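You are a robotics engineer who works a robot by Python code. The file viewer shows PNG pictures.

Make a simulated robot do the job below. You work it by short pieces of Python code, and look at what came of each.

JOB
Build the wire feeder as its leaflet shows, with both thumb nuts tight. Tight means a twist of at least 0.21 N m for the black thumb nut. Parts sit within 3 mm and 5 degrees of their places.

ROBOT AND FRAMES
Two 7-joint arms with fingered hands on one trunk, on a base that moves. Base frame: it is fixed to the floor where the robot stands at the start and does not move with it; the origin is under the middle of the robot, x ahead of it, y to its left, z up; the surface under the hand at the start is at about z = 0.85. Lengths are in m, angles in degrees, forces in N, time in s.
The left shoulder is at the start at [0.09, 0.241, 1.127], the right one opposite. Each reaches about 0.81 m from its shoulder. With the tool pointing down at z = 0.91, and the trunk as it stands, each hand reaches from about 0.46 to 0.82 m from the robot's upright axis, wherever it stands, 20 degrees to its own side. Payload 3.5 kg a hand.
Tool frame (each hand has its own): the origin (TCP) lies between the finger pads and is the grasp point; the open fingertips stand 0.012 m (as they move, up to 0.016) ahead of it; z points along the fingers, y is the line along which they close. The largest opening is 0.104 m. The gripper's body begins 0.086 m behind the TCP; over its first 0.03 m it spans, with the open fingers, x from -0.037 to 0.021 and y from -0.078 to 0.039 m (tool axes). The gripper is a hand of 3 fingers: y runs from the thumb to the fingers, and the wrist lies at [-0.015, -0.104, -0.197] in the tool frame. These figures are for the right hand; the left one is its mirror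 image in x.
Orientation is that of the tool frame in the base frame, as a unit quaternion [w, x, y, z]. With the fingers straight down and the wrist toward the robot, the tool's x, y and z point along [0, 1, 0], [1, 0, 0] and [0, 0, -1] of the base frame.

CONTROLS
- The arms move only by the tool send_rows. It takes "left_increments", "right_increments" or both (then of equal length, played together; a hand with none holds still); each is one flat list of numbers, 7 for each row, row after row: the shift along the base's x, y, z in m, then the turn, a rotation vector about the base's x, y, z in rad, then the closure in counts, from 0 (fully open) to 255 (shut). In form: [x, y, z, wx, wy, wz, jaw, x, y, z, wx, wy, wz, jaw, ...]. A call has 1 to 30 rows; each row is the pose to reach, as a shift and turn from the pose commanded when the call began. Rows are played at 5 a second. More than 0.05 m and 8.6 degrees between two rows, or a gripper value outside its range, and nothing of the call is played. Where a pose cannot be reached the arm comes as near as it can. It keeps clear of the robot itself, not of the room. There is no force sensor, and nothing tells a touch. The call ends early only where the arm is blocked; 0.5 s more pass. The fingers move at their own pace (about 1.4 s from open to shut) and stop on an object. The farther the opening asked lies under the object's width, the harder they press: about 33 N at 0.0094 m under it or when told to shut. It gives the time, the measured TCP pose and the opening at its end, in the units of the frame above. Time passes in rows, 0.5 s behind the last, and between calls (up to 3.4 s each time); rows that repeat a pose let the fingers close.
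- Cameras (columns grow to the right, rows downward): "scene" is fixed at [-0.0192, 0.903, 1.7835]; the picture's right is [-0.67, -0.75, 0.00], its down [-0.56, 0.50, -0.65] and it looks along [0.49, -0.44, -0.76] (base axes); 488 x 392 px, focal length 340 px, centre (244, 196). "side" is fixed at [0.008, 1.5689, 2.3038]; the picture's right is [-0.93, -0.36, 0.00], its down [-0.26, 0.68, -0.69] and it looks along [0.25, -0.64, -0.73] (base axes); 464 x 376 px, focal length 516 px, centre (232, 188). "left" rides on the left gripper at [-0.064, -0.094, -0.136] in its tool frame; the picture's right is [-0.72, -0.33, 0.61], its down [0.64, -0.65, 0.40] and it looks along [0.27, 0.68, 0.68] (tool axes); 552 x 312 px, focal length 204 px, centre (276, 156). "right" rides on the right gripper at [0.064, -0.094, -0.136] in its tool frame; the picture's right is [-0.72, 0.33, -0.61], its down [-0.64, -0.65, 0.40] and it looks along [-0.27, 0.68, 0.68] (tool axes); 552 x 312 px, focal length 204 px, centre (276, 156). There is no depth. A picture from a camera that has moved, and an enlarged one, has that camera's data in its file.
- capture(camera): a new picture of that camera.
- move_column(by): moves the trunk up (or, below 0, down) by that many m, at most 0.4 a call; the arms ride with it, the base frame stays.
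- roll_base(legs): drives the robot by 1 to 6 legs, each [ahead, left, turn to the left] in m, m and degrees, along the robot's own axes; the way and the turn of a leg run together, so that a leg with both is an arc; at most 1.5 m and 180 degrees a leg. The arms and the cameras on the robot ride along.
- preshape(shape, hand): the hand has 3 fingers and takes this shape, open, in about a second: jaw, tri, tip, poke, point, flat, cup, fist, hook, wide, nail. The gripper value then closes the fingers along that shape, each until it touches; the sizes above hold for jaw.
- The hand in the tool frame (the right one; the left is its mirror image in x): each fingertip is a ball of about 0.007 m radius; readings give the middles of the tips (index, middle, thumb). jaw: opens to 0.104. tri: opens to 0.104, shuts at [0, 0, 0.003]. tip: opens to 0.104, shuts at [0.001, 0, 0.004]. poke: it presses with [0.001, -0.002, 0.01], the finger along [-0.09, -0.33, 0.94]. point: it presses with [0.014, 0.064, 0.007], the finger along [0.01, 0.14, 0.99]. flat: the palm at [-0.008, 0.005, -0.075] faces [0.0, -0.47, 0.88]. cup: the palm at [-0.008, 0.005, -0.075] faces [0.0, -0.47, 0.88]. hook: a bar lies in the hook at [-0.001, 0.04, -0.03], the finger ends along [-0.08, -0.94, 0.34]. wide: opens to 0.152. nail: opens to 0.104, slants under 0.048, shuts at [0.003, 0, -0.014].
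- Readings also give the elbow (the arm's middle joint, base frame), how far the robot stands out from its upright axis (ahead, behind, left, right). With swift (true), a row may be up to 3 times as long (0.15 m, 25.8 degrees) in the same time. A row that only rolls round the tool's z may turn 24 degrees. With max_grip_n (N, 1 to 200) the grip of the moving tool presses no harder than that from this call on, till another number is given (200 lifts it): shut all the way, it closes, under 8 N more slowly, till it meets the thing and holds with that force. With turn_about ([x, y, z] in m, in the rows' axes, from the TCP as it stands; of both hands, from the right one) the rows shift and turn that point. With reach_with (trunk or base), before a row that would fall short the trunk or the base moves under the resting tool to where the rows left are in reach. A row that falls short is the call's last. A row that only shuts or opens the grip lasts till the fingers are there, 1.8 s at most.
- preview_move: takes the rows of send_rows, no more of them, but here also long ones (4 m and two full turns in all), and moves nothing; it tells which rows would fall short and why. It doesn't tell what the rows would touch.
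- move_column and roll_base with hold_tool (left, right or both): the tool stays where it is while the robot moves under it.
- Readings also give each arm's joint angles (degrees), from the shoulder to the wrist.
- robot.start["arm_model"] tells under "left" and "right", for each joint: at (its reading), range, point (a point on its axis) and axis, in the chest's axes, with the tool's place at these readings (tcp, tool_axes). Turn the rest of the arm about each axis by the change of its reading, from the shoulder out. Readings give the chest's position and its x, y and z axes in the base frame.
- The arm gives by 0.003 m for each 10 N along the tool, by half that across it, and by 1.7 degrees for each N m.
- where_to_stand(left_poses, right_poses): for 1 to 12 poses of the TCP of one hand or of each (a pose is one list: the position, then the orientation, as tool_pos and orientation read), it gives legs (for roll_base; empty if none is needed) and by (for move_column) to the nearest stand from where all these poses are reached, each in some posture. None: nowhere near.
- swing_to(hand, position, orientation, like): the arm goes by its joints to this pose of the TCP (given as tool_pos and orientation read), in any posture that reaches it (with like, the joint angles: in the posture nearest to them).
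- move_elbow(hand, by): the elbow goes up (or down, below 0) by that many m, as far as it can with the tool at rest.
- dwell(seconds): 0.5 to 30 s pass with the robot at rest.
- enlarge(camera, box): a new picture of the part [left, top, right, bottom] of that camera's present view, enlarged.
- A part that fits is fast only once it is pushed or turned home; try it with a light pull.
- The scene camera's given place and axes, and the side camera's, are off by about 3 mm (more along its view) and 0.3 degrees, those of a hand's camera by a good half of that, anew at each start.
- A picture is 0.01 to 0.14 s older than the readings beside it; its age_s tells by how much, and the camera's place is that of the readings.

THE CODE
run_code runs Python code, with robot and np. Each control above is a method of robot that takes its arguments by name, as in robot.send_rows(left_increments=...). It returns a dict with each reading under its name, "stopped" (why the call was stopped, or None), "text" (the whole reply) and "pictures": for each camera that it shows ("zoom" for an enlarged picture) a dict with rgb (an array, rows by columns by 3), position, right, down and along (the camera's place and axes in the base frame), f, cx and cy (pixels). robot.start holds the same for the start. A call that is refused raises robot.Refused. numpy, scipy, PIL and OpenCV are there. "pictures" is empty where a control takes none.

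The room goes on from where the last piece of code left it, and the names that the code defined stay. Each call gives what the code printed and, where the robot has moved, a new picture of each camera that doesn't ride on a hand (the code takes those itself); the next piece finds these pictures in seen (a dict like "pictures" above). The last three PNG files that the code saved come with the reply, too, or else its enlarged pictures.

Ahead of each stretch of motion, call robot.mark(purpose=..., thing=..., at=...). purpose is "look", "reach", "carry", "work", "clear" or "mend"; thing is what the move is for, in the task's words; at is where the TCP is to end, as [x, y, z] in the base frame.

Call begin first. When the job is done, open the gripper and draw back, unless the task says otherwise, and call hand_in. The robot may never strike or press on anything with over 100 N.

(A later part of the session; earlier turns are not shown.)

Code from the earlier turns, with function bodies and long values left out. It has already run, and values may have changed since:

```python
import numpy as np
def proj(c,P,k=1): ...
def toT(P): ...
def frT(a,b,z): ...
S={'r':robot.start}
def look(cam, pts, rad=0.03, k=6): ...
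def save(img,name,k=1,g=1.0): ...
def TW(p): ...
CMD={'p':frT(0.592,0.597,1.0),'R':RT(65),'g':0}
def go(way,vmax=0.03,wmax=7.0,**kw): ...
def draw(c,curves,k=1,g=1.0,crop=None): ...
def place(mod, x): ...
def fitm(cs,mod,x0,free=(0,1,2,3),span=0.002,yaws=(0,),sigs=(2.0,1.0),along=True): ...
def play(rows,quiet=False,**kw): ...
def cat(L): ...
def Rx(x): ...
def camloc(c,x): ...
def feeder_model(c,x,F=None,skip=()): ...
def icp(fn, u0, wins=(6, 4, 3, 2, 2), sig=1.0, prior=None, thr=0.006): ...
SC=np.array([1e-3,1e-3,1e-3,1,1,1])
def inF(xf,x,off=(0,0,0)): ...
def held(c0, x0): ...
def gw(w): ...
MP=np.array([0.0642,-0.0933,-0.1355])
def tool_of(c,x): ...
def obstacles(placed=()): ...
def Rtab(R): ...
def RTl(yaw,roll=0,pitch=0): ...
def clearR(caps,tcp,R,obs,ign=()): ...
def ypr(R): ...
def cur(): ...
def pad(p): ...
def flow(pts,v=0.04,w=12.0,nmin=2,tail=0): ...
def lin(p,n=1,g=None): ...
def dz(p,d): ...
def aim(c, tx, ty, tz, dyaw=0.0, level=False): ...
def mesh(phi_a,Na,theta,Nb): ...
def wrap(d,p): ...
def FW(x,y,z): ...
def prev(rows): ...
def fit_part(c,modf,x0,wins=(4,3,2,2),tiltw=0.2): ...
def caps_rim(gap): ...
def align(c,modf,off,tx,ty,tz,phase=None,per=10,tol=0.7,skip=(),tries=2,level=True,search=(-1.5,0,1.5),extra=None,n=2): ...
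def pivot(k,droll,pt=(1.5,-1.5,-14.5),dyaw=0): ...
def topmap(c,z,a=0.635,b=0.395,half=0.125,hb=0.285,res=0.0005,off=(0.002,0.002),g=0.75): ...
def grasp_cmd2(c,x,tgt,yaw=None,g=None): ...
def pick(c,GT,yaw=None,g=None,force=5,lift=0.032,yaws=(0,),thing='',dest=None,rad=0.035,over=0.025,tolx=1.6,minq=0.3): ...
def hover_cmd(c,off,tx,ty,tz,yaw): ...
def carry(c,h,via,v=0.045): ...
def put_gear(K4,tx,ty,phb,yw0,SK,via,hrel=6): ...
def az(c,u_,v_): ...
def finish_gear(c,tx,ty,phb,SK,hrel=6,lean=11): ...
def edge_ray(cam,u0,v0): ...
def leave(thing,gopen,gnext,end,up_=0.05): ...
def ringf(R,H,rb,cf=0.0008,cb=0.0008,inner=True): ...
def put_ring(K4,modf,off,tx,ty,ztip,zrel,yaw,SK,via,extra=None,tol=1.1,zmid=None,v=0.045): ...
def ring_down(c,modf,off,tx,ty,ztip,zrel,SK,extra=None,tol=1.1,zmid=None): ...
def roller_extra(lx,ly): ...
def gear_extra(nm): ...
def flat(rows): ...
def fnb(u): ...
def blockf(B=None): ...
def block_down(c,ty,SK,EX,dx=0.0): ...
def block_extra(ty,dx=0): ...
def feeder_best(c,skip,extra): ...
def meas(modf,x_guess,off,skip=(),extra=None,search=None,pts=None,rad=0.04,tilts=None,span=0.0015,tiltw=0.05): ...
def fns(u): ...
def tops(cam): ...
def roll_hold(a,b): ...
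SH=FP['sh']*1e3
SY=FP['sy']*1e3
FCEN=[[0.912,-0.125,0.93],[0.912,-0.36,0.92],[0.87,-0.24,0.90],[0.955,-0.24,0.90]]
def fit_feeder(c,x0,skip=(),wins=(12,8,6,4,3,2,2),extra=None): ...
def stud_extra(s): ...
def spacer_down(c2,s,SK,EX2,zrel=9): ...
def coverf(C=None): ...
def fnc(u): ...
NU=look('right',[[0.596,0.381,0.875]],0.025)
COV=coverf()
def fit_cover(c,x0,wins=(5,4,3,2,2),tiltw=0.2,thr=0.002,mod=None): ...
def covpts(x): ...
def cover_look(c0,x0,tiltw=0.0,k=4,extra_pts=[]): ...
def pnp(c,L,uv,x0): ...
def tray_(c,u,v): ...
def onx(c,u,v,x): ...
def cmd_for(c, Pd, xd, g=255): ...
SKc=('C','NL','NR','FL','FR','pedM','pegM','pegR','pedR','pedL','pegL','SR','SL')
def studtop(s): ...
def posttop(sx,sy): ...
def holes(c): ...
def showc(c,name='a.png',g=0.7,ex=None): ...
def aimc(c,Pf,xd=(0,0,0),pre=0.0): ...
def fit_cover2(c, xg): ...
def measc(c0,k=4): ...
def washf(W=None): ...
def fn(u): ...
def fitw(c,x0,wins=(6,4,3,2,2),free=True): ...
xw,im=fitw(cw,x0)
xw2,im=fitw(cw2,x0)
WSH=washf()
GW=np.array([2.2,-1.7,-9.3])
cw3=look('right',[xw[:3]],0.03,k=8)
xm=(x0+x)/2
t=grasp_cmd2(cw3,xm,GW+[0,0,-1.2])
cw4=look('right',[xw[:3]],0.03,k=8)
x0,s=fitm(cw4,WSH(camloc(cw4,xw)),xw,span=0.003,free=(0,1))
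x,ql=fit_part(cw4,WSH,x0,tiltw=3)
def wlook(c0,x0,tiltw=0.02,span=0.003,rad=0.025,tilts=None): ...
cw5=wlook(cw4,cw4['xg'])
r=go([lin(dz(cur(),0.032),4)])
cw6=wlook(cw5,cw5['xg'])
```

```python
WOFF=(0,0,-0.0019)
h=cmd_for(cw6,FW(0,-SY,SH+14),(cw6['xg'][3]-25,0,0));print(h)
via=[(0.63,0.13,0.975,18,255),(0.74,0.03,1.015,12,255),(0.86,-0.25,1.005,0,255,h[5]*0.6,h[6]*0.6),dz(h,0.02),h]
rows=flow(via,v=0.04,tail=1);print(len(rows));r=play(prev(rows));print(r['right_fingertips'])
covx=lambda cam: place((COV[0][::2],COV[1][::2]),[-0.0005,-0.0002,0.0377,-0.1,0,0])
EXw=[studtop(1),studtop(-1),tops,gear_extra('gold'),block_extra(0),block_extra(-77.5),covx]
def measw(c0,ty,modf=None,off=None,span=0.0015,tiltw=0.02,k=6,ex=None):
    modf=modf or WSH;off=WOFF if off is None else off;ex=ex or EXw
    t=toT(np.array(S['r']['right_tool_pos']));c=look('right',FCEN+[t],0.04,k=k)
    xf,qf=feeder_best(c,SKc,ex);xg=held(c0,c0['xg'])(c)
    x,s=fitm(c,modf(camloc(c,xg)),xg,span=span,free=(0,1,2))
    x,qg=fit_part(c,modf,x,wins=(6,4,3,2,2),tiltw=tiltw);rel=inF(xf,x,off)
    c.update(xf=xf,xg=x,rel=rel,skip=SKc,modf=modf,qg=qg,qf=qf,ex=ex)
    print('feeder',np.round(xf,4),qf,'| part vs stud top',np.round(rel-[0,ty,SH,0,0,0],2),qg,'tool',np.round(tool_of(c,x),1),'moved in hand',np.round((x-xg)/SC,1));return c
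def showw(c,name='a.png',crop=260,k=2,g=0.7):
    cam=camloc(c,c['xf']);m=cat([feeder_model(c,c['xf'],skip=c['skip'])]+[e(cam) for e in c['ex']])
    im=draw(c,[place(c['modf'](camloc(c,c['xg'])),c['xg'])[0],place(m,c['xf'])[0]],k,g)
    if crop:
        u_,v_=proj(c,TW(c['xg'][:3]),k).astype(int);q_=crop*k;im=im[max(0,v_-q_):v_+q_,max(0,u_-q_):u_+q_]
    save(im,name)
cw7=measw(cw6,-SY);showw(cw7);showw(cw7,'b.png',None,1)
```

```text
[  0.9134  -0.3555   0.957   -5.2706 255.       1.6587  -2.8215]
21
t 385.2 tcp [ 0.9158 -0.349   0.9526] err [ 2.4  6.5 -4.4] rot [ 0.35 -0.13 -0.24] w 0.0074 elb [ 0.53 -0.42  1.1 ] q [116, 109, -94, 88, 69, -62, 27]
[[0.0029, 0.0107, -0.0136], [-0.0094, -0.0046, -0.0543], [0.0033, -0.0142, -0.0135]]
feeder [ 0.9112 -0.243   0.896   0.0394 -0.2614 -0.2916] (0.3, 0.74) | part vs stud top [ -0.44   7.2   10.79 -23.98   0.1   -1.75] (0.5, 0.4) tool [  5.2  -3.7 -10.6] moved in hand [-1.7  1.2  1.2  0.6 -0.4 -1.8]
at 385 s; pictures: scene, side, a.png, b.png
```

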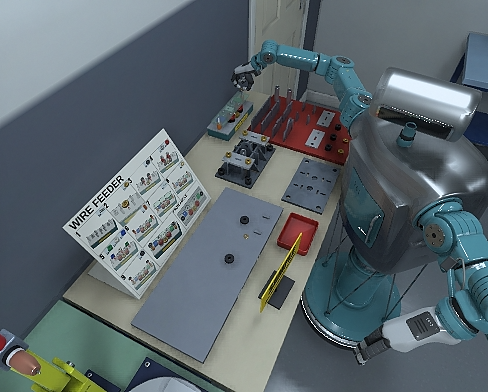

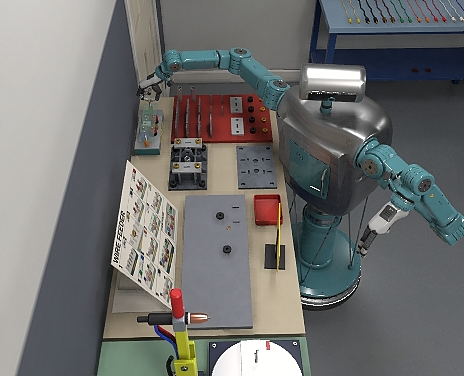

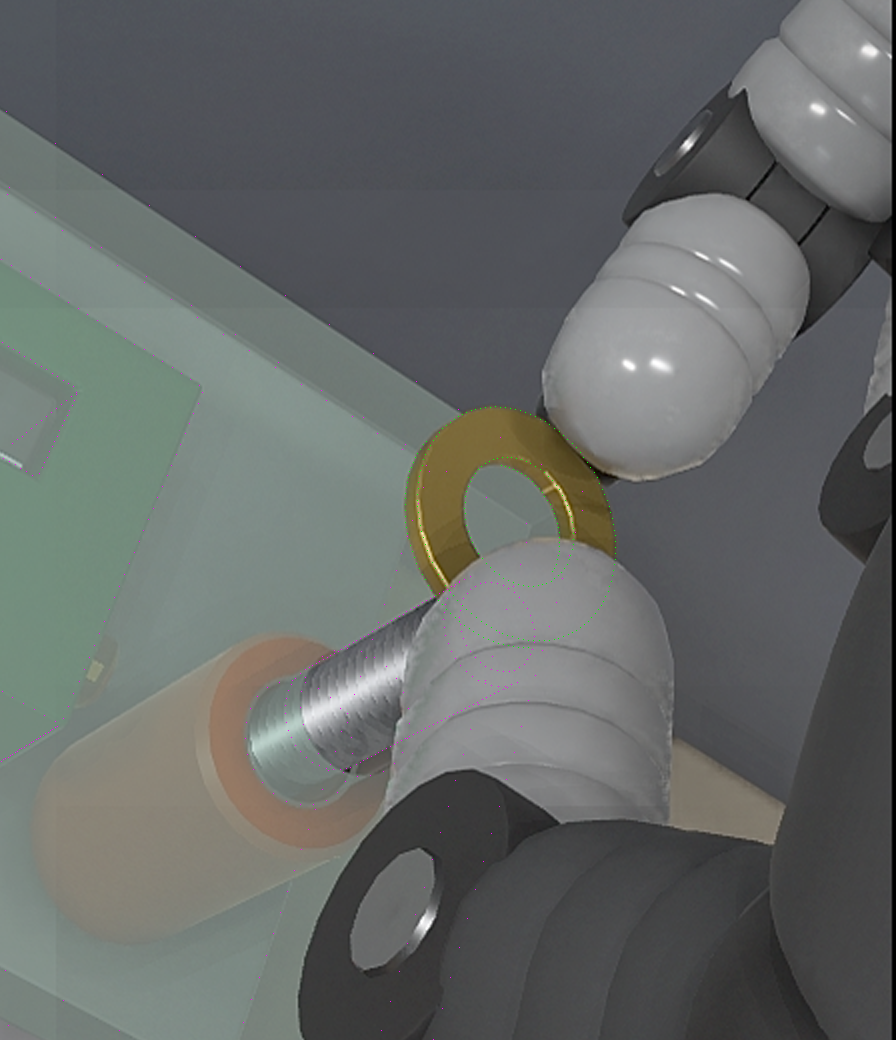

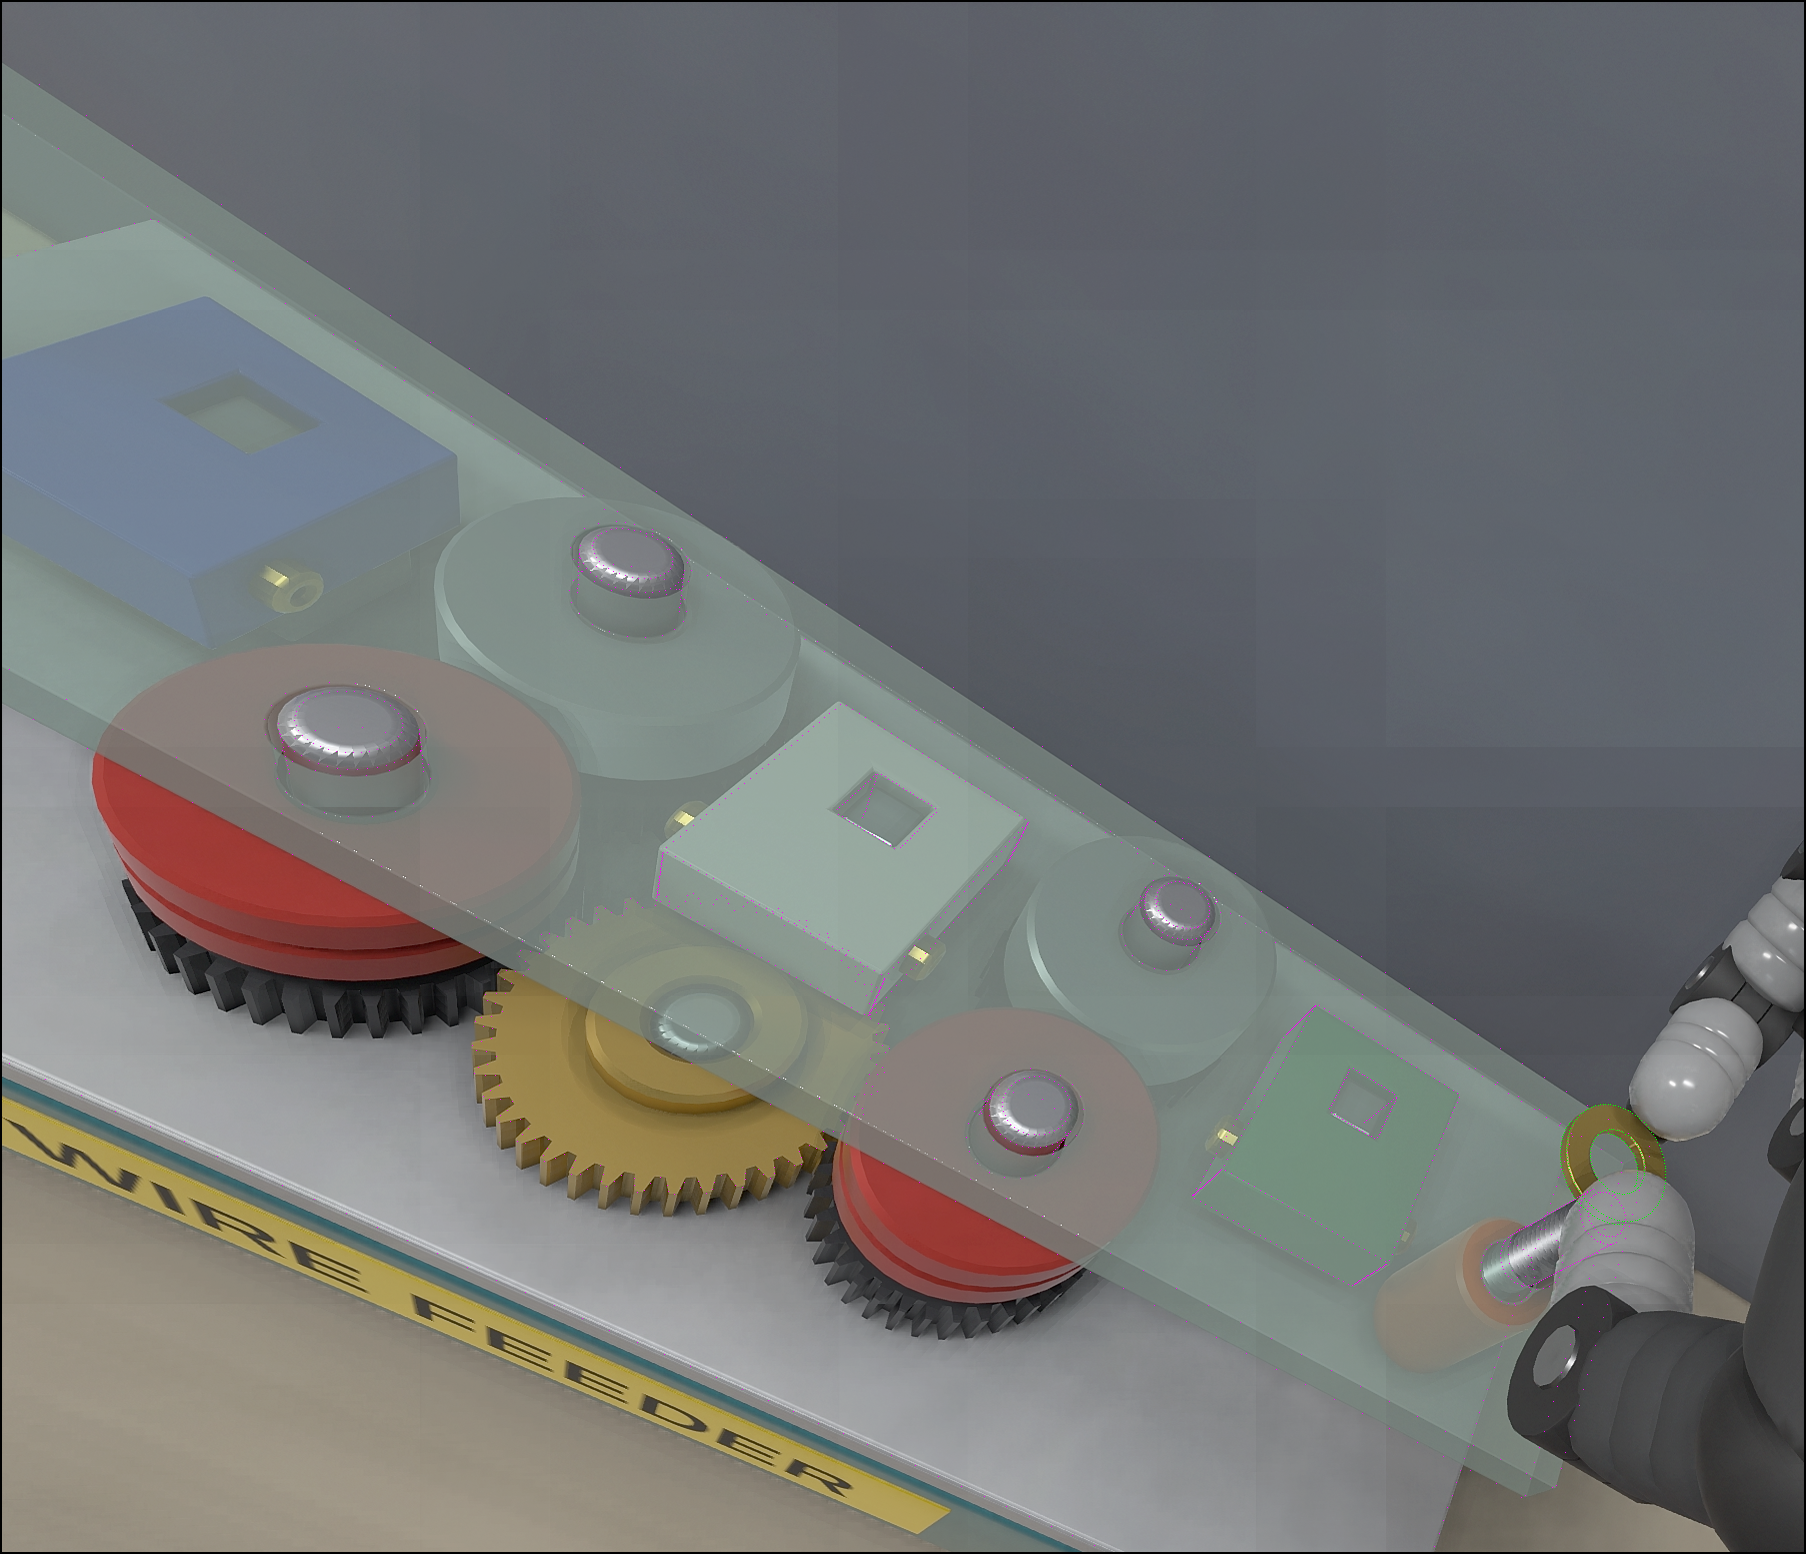

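```python
def wfine(c0,x0,modf=None,ks=(6,8,10),rad=0.018):
    modf=modf or WSH;o=[]
    for k in ks:
        c=look('right',[x0[:3]],rad,k=k)
        for sg in (1.0,1.5):
            m=modf(camloc(c,x0))
            v,ql=icp(lambda v:[(c,*place(m,x0+v*SC))],np.zeros(6),(5,4,3,2,2),sig=sg,prior=lambda v:np.r_[v[:3]*0.02,v[3],v[4:]*0.02],thr=0.003)
            x=x0+v*SC;o.append(x);print(k,sg,np.round(tool_of(c,x),2),np.round(x[4:],1),ql)
    return np.median(o,0),c
x,cf_=wfine(cw7,cw7['xg'])
save(draw(cf_,[place(WSH(camloc(cf_,x)),x)[0]],2,0.6),'a.png')
for cc in (cw4,cw5,cw6):
    m=WSH(camloc(cc,cc['xg']))
    v,ql=icp(lambda v:[(cc,*place(m,cc['xg']+v*SC))],np.zeros(6),(5,4,3,2,2),sig=1.5,prior=lambda v:np.r_[v[:3]*0.02,v[3],v[4:]*0.02],thr=0.003);print(np.round(tool_of(cc,cc['xg']+v*SC),2),ql)
```

```text
6 1.0 [  5.16  -3.77 -10.66] [ 0.4 -2.3] (0.5, 0.43)
6 1.5 [  5.04  -3.56 -10.37] [ 0.4 -2.5] (0.44, 0.45)
8 1.0 [ 4.77 -3.08 -9.66] [-0.5 -3. ] (0.49, 0.34)
8 1.5 [ 4.69 -2.97 -9.49] [-0.3 -3.3] (0.45, 0.29)
10 1.0 [ 4.71 -2.95 -9.5 ] [-1.1 -2.8] (0.48, 0.29)
10 1.5 [ 4.72 -3.01 -9.56] [-0.6 -3.1] (0.43, 0.44)
[  2.66  -0.67 -10.23] (0.84, 0.25)
[  2.61  -1.34 -10.02] (0.61, 0.26)
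[ 4.25 -2.23 -9.63] (0.46, 0.29)
at 385 s; pictures: a.png
```

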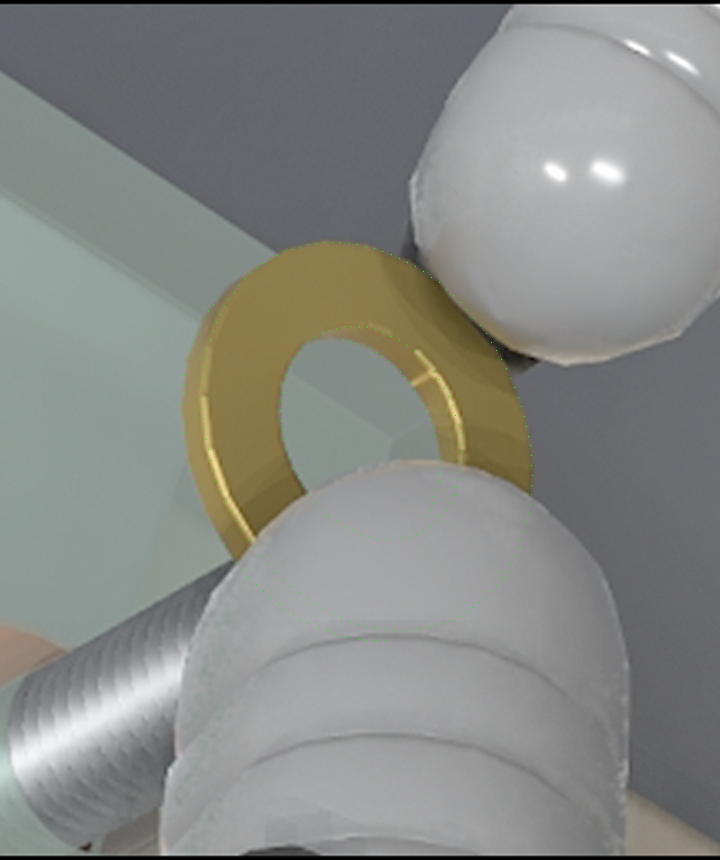

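```python
def setdepth(c,x,zt):
    o=toT(c['position']);d=np.asarray(x[:3])-o;s=(zt-MP[2]*1000)/(tool_of(c,x)[2]-MP[2]*1000)
    return np.r_[o+d*s,x[3:]]
def usew(c,x,ty,zt=None,off=None):
    if zt is not None: x=setdepth(c,x,zt)
    c['xg']=x;c['rel']=inF(c['xf'],x,WOFF if off is None else off);print('  part vs stud top',np.round(c['rel']-[0,ty,SH,0,0,0],2),'tool',np.round(tool_of(c,x),1))
usew(cw7,x,-SY,-9.2)
t=aim(cw7,0,-SY,SH+2.5,0,level=True);print(t)
go([lin(dz(t,0.003),2),lin(t,1)])
cw8=measw(cw7,-SY);x,cf_=wfine(cw8,cw8['xg'],ks=(8,10));usew(cw8,x,-SY,-9.2);showw(cw8,crop=150,k=3)
```

```text
part vs stud top [  0.58   6.5    9.41 -23.99  -0.17  -2.62] tool [ 4.5 -2.8 -9.2]
[  0.9125  -0.362    0.95    -5.2798 255.       1.5868  -0.1999]
t 386.2 tcp [ 0.914  -0.3565  0.948 ] err [ 1.5  5.5 -2. ] rot [ 0.29 -0.27 -0.29] w 0.0074 elb [ 0.53 -0.42  1.1 ] q [116, 108, -94, 85, 72, -64, 24]
feeder [ 0.9106 -0.2427  0.8965  0.1424 -0.1511 -0.2505] (0.3, 0.78) | part vs stud top [ -1.4   -1.15   3.44 -30.43  -0.01  -0.39] (0.49, 0.39) tool [ 4.9 -3.2 -9.8] moved in hand [-0.4  0.3  0.6 -6.5  0.  -0.4]
8 1.0 [ 4.75 -3.05 -9.54] [-0.3 -0.7] (0.5, 0.44)
8 1.5 [ 4.76 -3.06 -9.55] [-0.4 -0.8] (0.46, 0.27)
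10 1.0 [ 4.82 -3.14 -9.69] [-0.4 -0.4] (0.46, 0.32)
10 1.5 [ 4.81 -3.14 -9.69] [-0.6 -0.4] (0.44, 0.27)
  part vs stud top [ -0.98  -1.46   2.81 -30.43  -0.27  -0.34] tool [ 4.6 -2.8 -9.2]
at 386 s; pictures: scene, side, a.png
```

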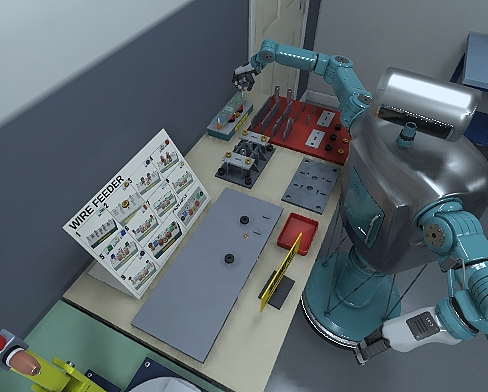

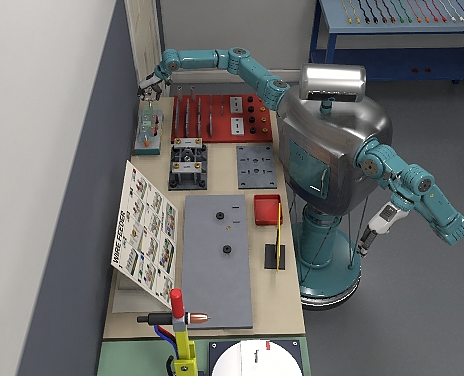

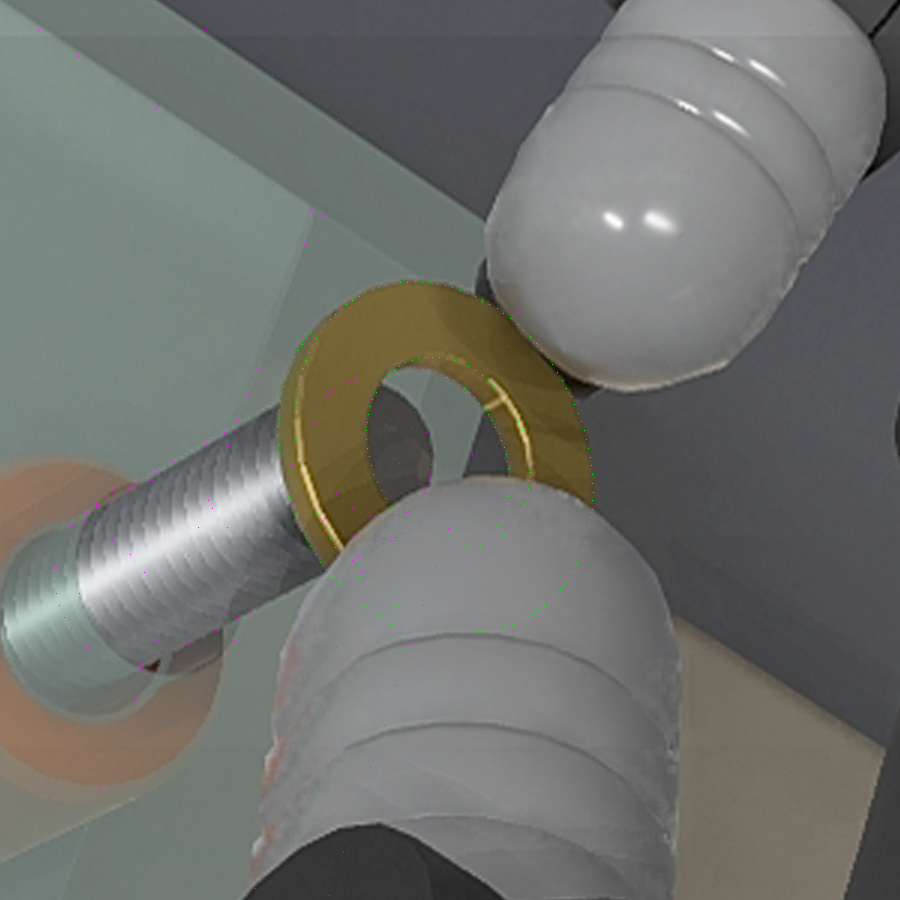

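```python
t=aim(cw8,0,-SY,SH+1.0,0);go([lin(t,1)])
cw9=measw(cw8,-SY);x,cf_=wfine(cw9,cw9['xg'],ks=(8,));usew(cw9,x,-SY,-9.3);showw(cw9,crop=150,k=3)
```

```text
t 386.8 tcp [ 0.9144 -0.355   0.9446] err [ 0.9  5.5 -3.6] rot [ 0.29 -0.27 -0.29] w 0.0074 elb [ 0.53 -0.42  1.1 ] q [116, 108, -94, 85, 72, -63, 25]
feeder [ 0.9108 -0.2424  0.896   0.1438 -0.2262 -0.1626] (0.28, 0.79) | part vs stud top [ -0.53   0.83   1.58 -31.36   0.2   -0.42] (0.54, 0.31) tool [ 4.8 -3.1 -9.7] moved in hand [-0.3  0.2  0.4 -0.9  0.5 -0.1]
8 1.0 [ 4.79 -3.12 -9.63] [-0.5 -0.3] (0.51, 0.3)
8 1.5 [ 4.67 -2.95 -9.38] [-0.4 -0.6] (0.49, 0.29)
  part vs stud top [ -0.29   0.63   1.22 -31.36  -0.22  -0.29] tool [ 4.6 -2.9 -9.3]
at 387 s; pictures: scene, side, a.png
```

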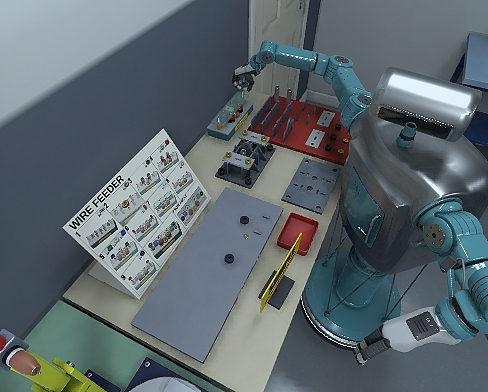

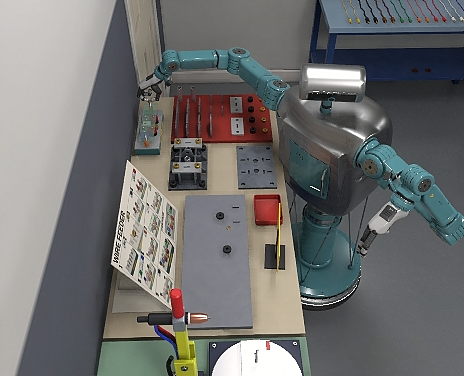

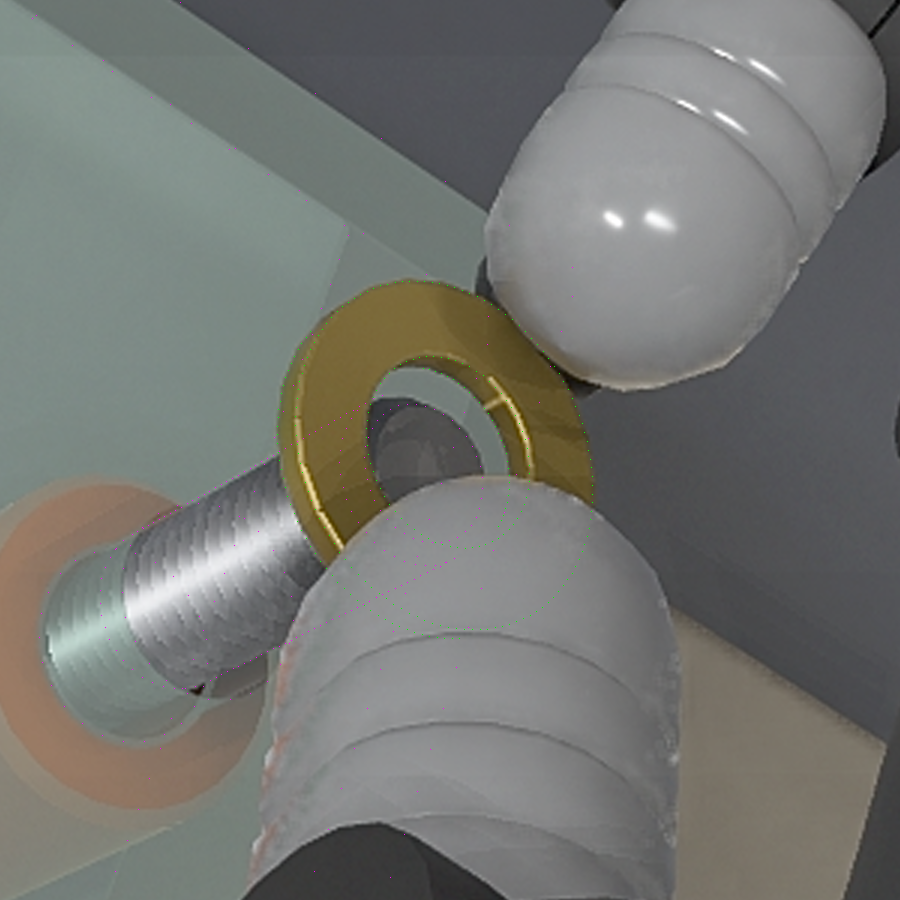

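```python
t=aim(cw9,0,-SY+0.15,SH-4,0);go([lin(aim(cw9,0,-SY+0.15,SH,0),1),lin(t,2)])
cw10=measw(cw9,-SY);x,cf_=wfine(cw10,cw10['xg'],ks=(8,));usew(cw10,x,-SY);showw(cw10,crop=150,k=3);print(S['r']['right_fingertips'])
```

```text
t 387.8 tcp [ 0.9154 -0.3563  0.942 ] err [ 1.6  4.7 -1. ] rot [ 0.29 -0.27 -0.29] w 0.0074 elb [ 0.53 -0.42  1.1 ] q [115, 108, -95, 85, 72, -62, 25]
feeder [ 0.9105 -0.2419  0.8958  0.0749 -0.1136 -0.2296] (0.3, 0.75) | part vs stud top [ -0.41   0.59  -2.72 -31.     0.51   0.28] (0.41, 0.41) tool [  5.2  -3.8 -10.6] moved in hand [-0.9  0.6  1.3  0.3  0.7  0.6]
8 1.0 [  5.07  -3.6  -10.33] [ 0.6 -0.2] (0.41, 0.35)
8 1.5 [ 4.77 -3.11 -9.64] [ 0.3 -0.7] (0.38, 0.33)
  part vs stud top [ -0.     0.31  -3.33 -31.     0.52  -0.18] tool [  4.9  -3.4 -10. ]
[[0.0029, 0.0107, -0.0136], [-0.0094, -0.0046, -0.0543], [0.0033, -0.0142, -0.0135]]
at 388 s; pictures: scene, side, a.png
```

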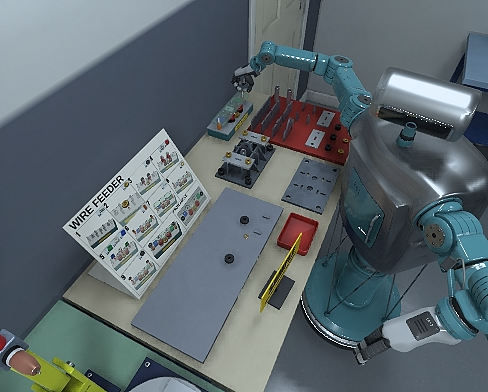

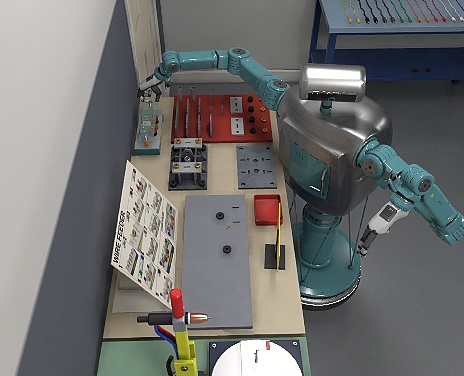

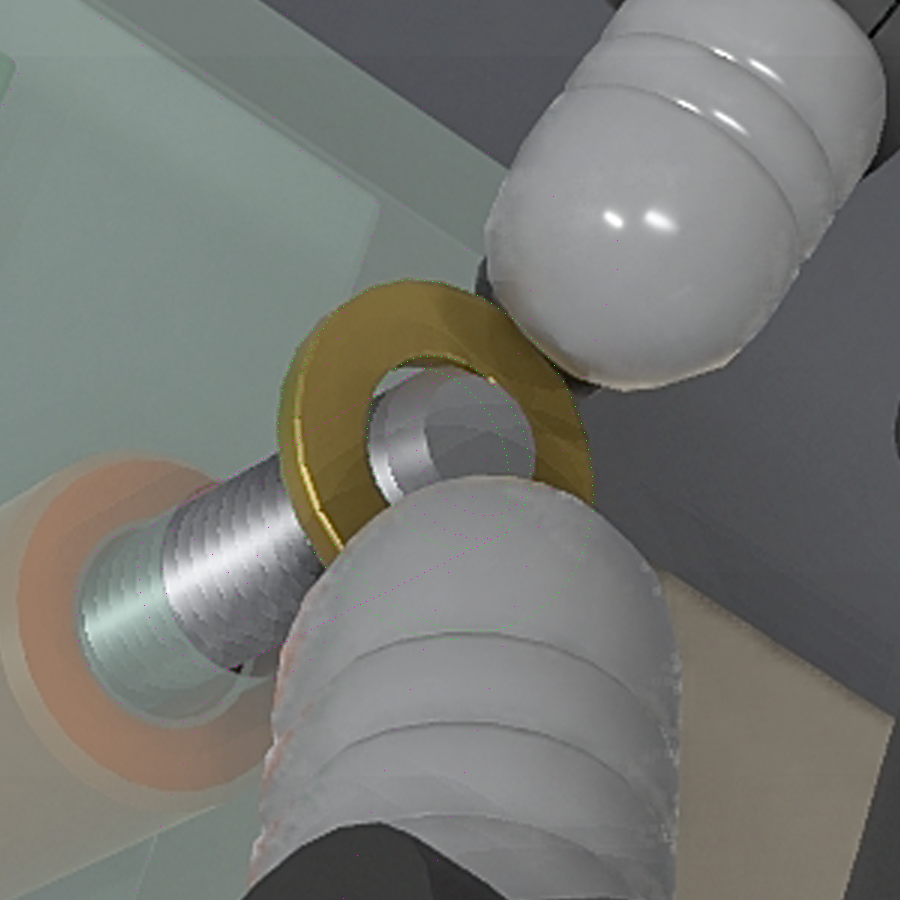

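```python
k=cur();d=(cw10['rel'][2]-39.5)/1000
go([lin(dz(k,-d),4)]);print(S['r']['right_fingertips'])
go([lin(cur(),1,gw(0.026))])
t=toT(np.array(S['r']['right_tool_pos']));c=look('right',FCEN+[t],0.04,k=6)
xf,qf=feeder_best(c,SKc,EXw);c.update(xf=xf,skip=SKc,ex=EXw,modf=WSH)
xg=np.r_[xf[:3]+Rx(xf)@[0,-SY/1e3,0.0397],0,xf[4],xf[5]];x,ql=fit_part(c,WSH,xg,wins=(6,4,3,2,2),tiltw=0.05);c['xg']=x;print(np.round(inF(xf,x,WOFF),2),ql);showw(c,crop=150,k=3)
```

```text
t 389.0 tcp [ 0.9151 -0.3551  0.9276] err [ 1.3  5.9 -1.9] rot [ 0.29 -0.27 -0.29] w 0.0073 elb [ 0.54 -0.42  1.1 ] q [115, 108, -97, 85, 72, -60, 26]
[[0.0029, 0.0107, -0.0136], [-0.0094, -0.0046, -0.0543], [0.0026, -0.0145, -0.014]]
t 390.2 tcp [ 0.915  -0.3551  0.9275] err [ 1.2  6.  -2. ] rot [ 0.29 -0.27 -0.29] w 0.0267 elb [ 0.54 -0.42  1.1 ] q [115, 108, -97, 85, 72, -60, 26]
[   3.38 -111.27   32.35    1.43   -4.61    2.71] (0.36, 0.56)
at 390 s; pictures: scene, side, a.png
```

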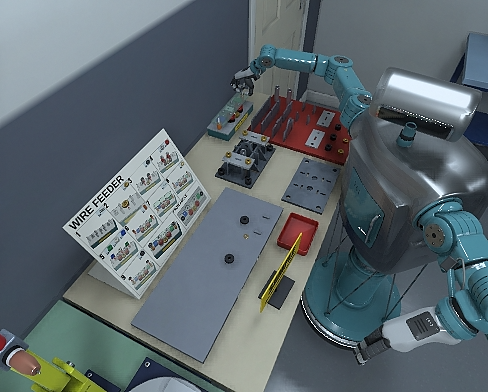

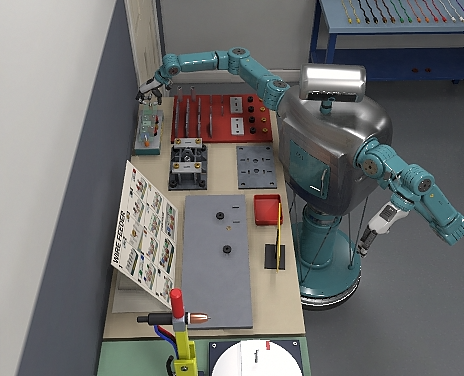

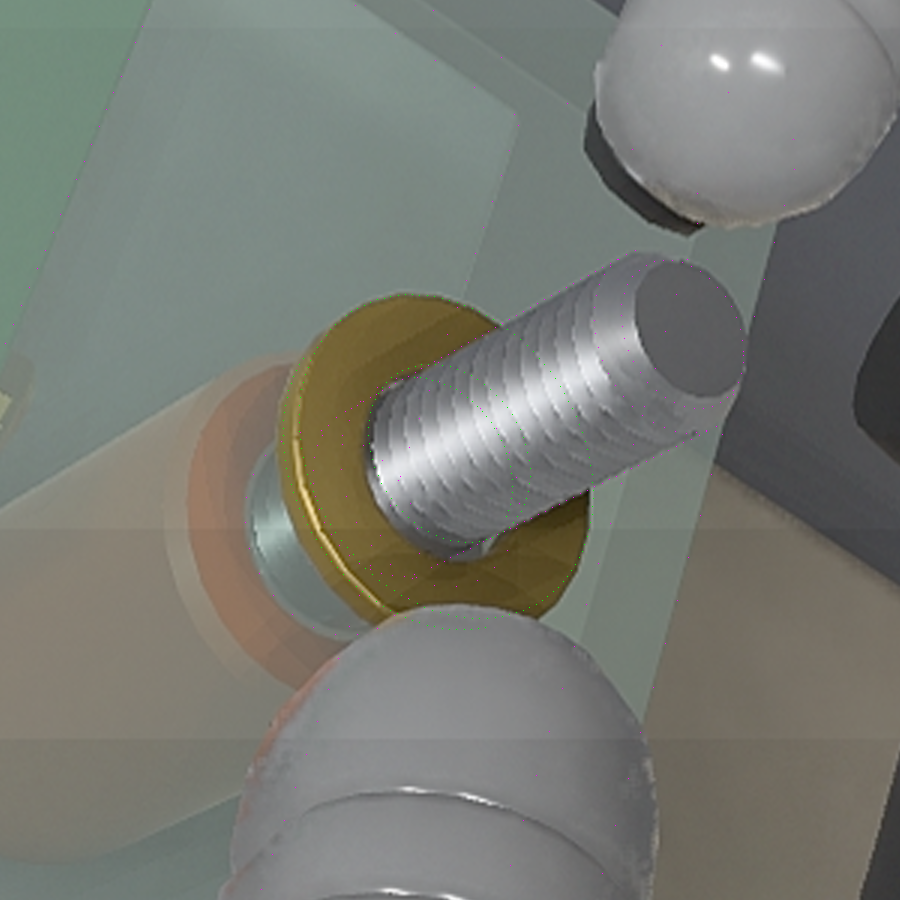

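```python
m=WSH(camloc(c,xg))
v,ql=icp(lambda v:[(c,*place(m,xg+v*SC))],np.zeros(6),(6,4,3,2,2),prior=lambda v:np.r_[v[:2]*30,v[2]*0.02,v[3],v[4:]*0.3]);print('washer 1 bottom in feeder',np.round(inF(xf,xg+v*SC,WOFF),2),ql)
CST=c
CMD['p']=CMD['p']+frT(0.0013,0.0052,-0.002)
k=cur();g=k[4]
robot.mark(purpose='clear',thing='brass washer',at=frT(0.88,-0.29,1.0).tolist())
via=[(k[0],k[1],k[2]+0.035,k[3],g,k[5],k[6]),(0.86,-0.24,1.005,0,g,0,0),(0.74,0.03,1.015,8,g),(0.625,0.22,0.975,3,g),(0.589,0.278,0.915,0,g),(0.5884,0.2808,0.878,0,g)]
rows=prev(flow(via,v=0.045));print(len(rows))
robot.mark(purpose='reach',thing='brass washer',at=frT(0.5884,0.2808,0.86).tolist())
play(rows)
cw=look('right',[xw2[:3]],0.03,k=8)
x0,s=fitm(cw,WSH(camloc(cw,xw2)),xw2,span=0.004,free=(0,1));x,ql=fit_part(cw,WSH,x0,tiltw=3);print(x0,x,ql,tool_of(cw,x0),tool_of(cw,x),S['r']['right_fingertips'])
cw.update(xg=x0,modf=WSH);save(draw(cw,[place(WSH(camloc(cw,x0)),x0)[0]],2,0.7),'a.png')
```

```text
washer 1 bottom in feeder [  -0.02 -109.01   36.76   -0.18    0.42    0.21] (0.38, 0.61)
23
t 395.2 tcp [0.5896 0.2796 0.8788] err [ 1.2 -1.2  0.8] rot [ 0.13 -0.19 -0.38] w 0.0266 elb [0.63 0.04 1.16] q [108, 6, -107, 97, 67, -98, 132]
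[0.5869 0.283  0.8684 0.     0.     0.    ] [ 0.5868  0.283   0.8686 -0.1632 -0.6508 -0.2075] (0.84, 0.25) [ 2.9314 -1.2636  9.5374] [ 2.97   -1.3622  9.3539] [[0.0019, 0.0197, -0.0138], [-0.0091, -0.0026, -0.0474], [0.0018, -0.0205, -0.0147]]
at 395 s; pictures: scene, side, a.png
```

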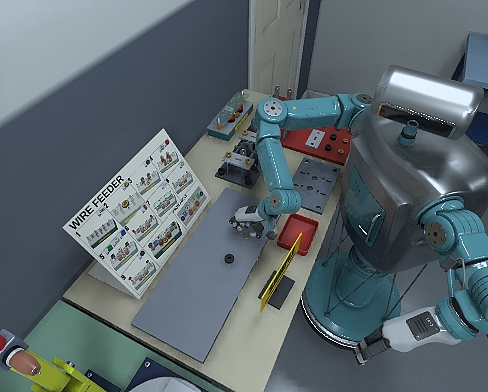

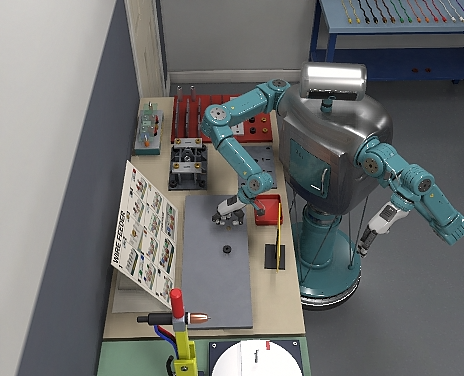

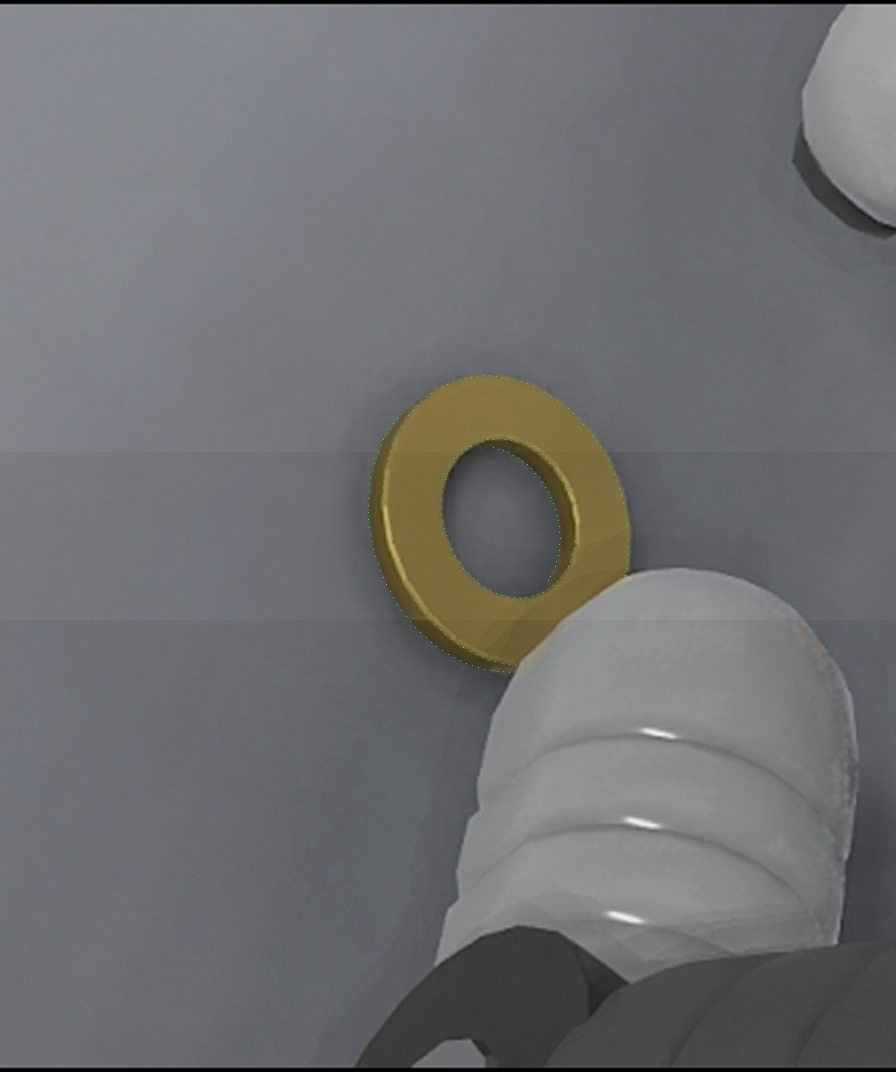

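```python
GW=np.array([2.4,-1.5,-10.4])
t=grasp_cmd2(cw,x0,GW);go([lin(dz(t,0.004),2),lin(t,2)])
cw4=look('right',[xw2[:3]],0.03,k=8)
x0,s=fitm(cw4,WSH(camloc(cw4,xw2)),xw2,span=0.003,free=(0,1));x,ql=fit_part(cw4,WSH,x0,tiltw=3);print(ql,tool_of(cw4,x0),tool_of(cw4,x),S['r']['right_fingertips'])
cw4.update(xg=x,modf=WSH);save(draw(cw4,[place(WSH(camloc(cw4,x)),x)[0]],2,0.7),'b.png')
d=(tool_of(cw4,x0)+tool_of(cw4,x))/2-GW
assert abs(d[0])<1.5 and abs(d[1])<2.5 and d[2]<0.7,d
r=go([lin(cur(),1,255)],max_grip_n=5);print(r['right_fingertips'])
robot.mark(purpose='carry',thing='brass washer',at=[float(v) for v in TW(FW(0,SY,40))])
r=go([lin(dz(cur(),0.032),4)]);print(r['right_fingertips'])
cw6=wlook(cw4,cw4['xg'])
```

```text
t 396.3 tcp [0.5899 0.2803 0.8583] err [ 1.3 -1.   0.2] rot [ 0.29 -0.22 -0.38] w 0.0274 elb [0.63 0.04 1.14] q [106, 5, -108, 95, 65, -96, 132]
(0.81, 0.25) [ 0.7778 -1.2584 -9.2809] [  1.5184  -2.378  -10.8827] [[0.0019, 0.0197, -0.0138], [-0.0091, -0.0026, -0.0474], [0.0018, -0.0205, -0.0147]]
t 397.0 tcp [0.5897 0.2808 0.8591] err [ 1.1 -0.6  1. ] rot [ 0.32 -0.06 -0.38] w 0.015 elb [0.63 0.04 1.14] q [106, 5, -108, 96, 65, -96, 132]
[[0.0039, 0.0125, -0.0134], [-0.0091, -0.0026, -0.0474], [0.0025, -0.0161, -0.0145]]
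t 398.2 tcp [0.5887 0.282  0.8904] err [0.  0.6 0.3] rot [ 0.38 -0.16 -0.38] w 0.0093 elb [0.63 0.04 1.16] q [110, 6, -106, 97, 68, -98, 131]
[[0.0026, 0.0108, -0.0127], [-0.0082, -0.0029, -0.0528], [0.0037, -0.0147, -0.0157]]
washer [ 0.5853  0.2832  0.8991  0.6557 -1.5723  2.3608] (0.49, 0.39) tool [ 1.1 -1.5 -9. ]
at 398 s; pictures: scene, side, b.png, a.png
```

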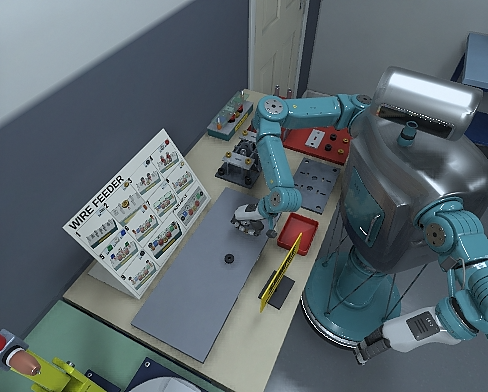

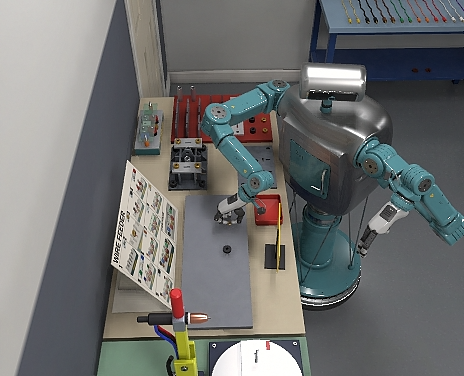

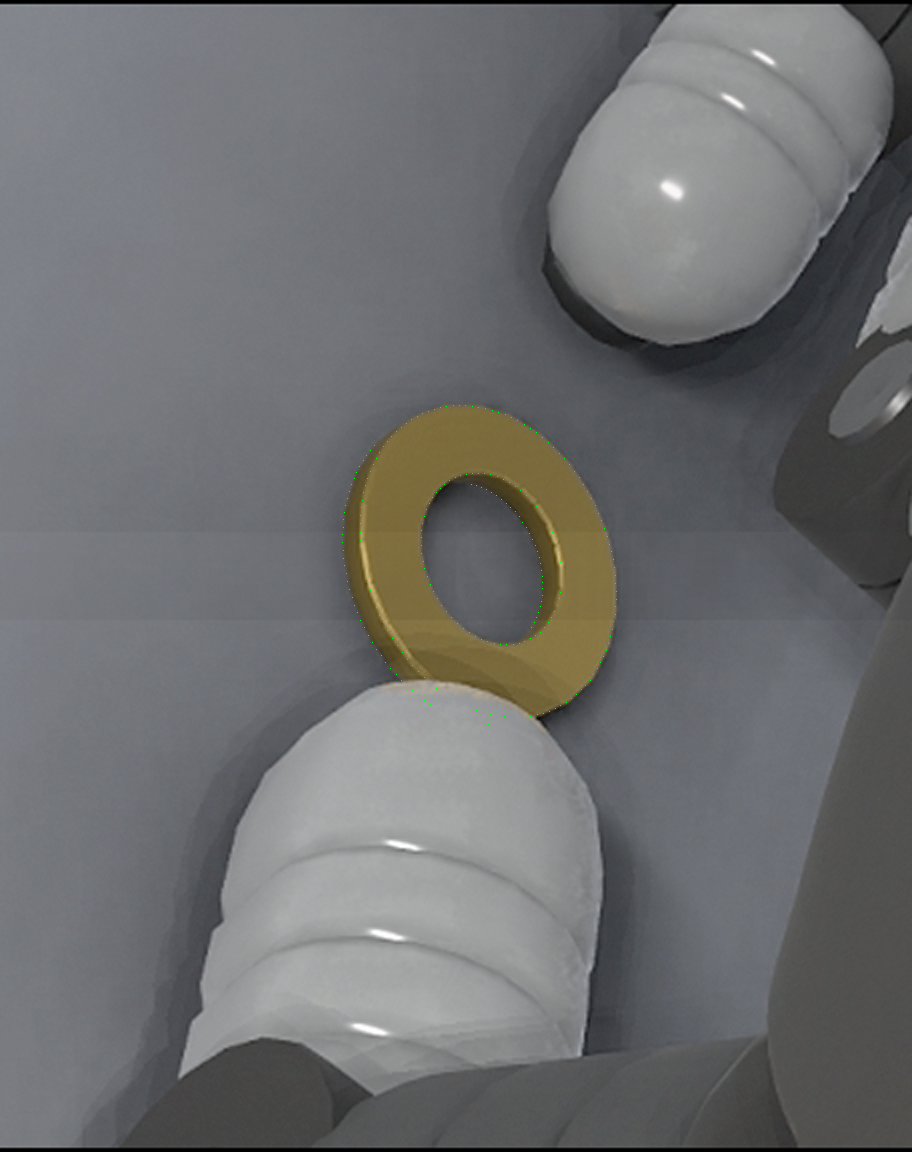

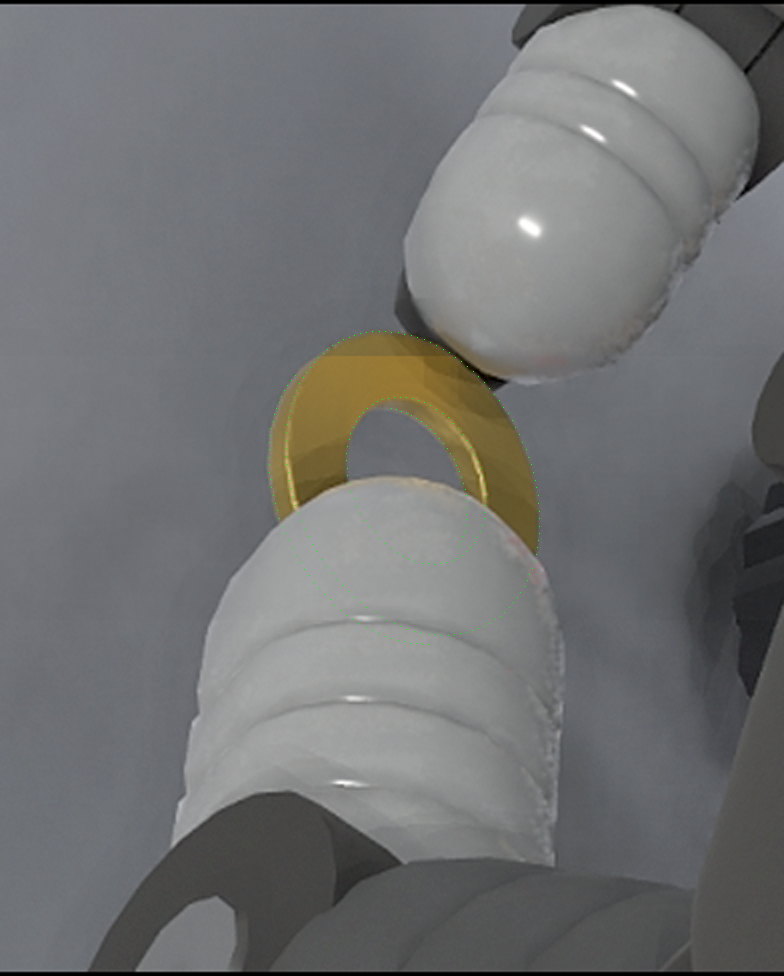

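```python
cn=look('right',[[0.596,0.381,0.874]],0.028,k=6);save(cn['rgb'],'a.png',2,0.5)
print(cn['rgb'].shape,proj(cn,frT(0.596,0.381,0.879)))
save(NU['rgb'],'b.png',1,0.5)
```

```text
(360, 462, 3) [267.7124 153.8878]
at 398 s; pictures: a.png, b.png
```

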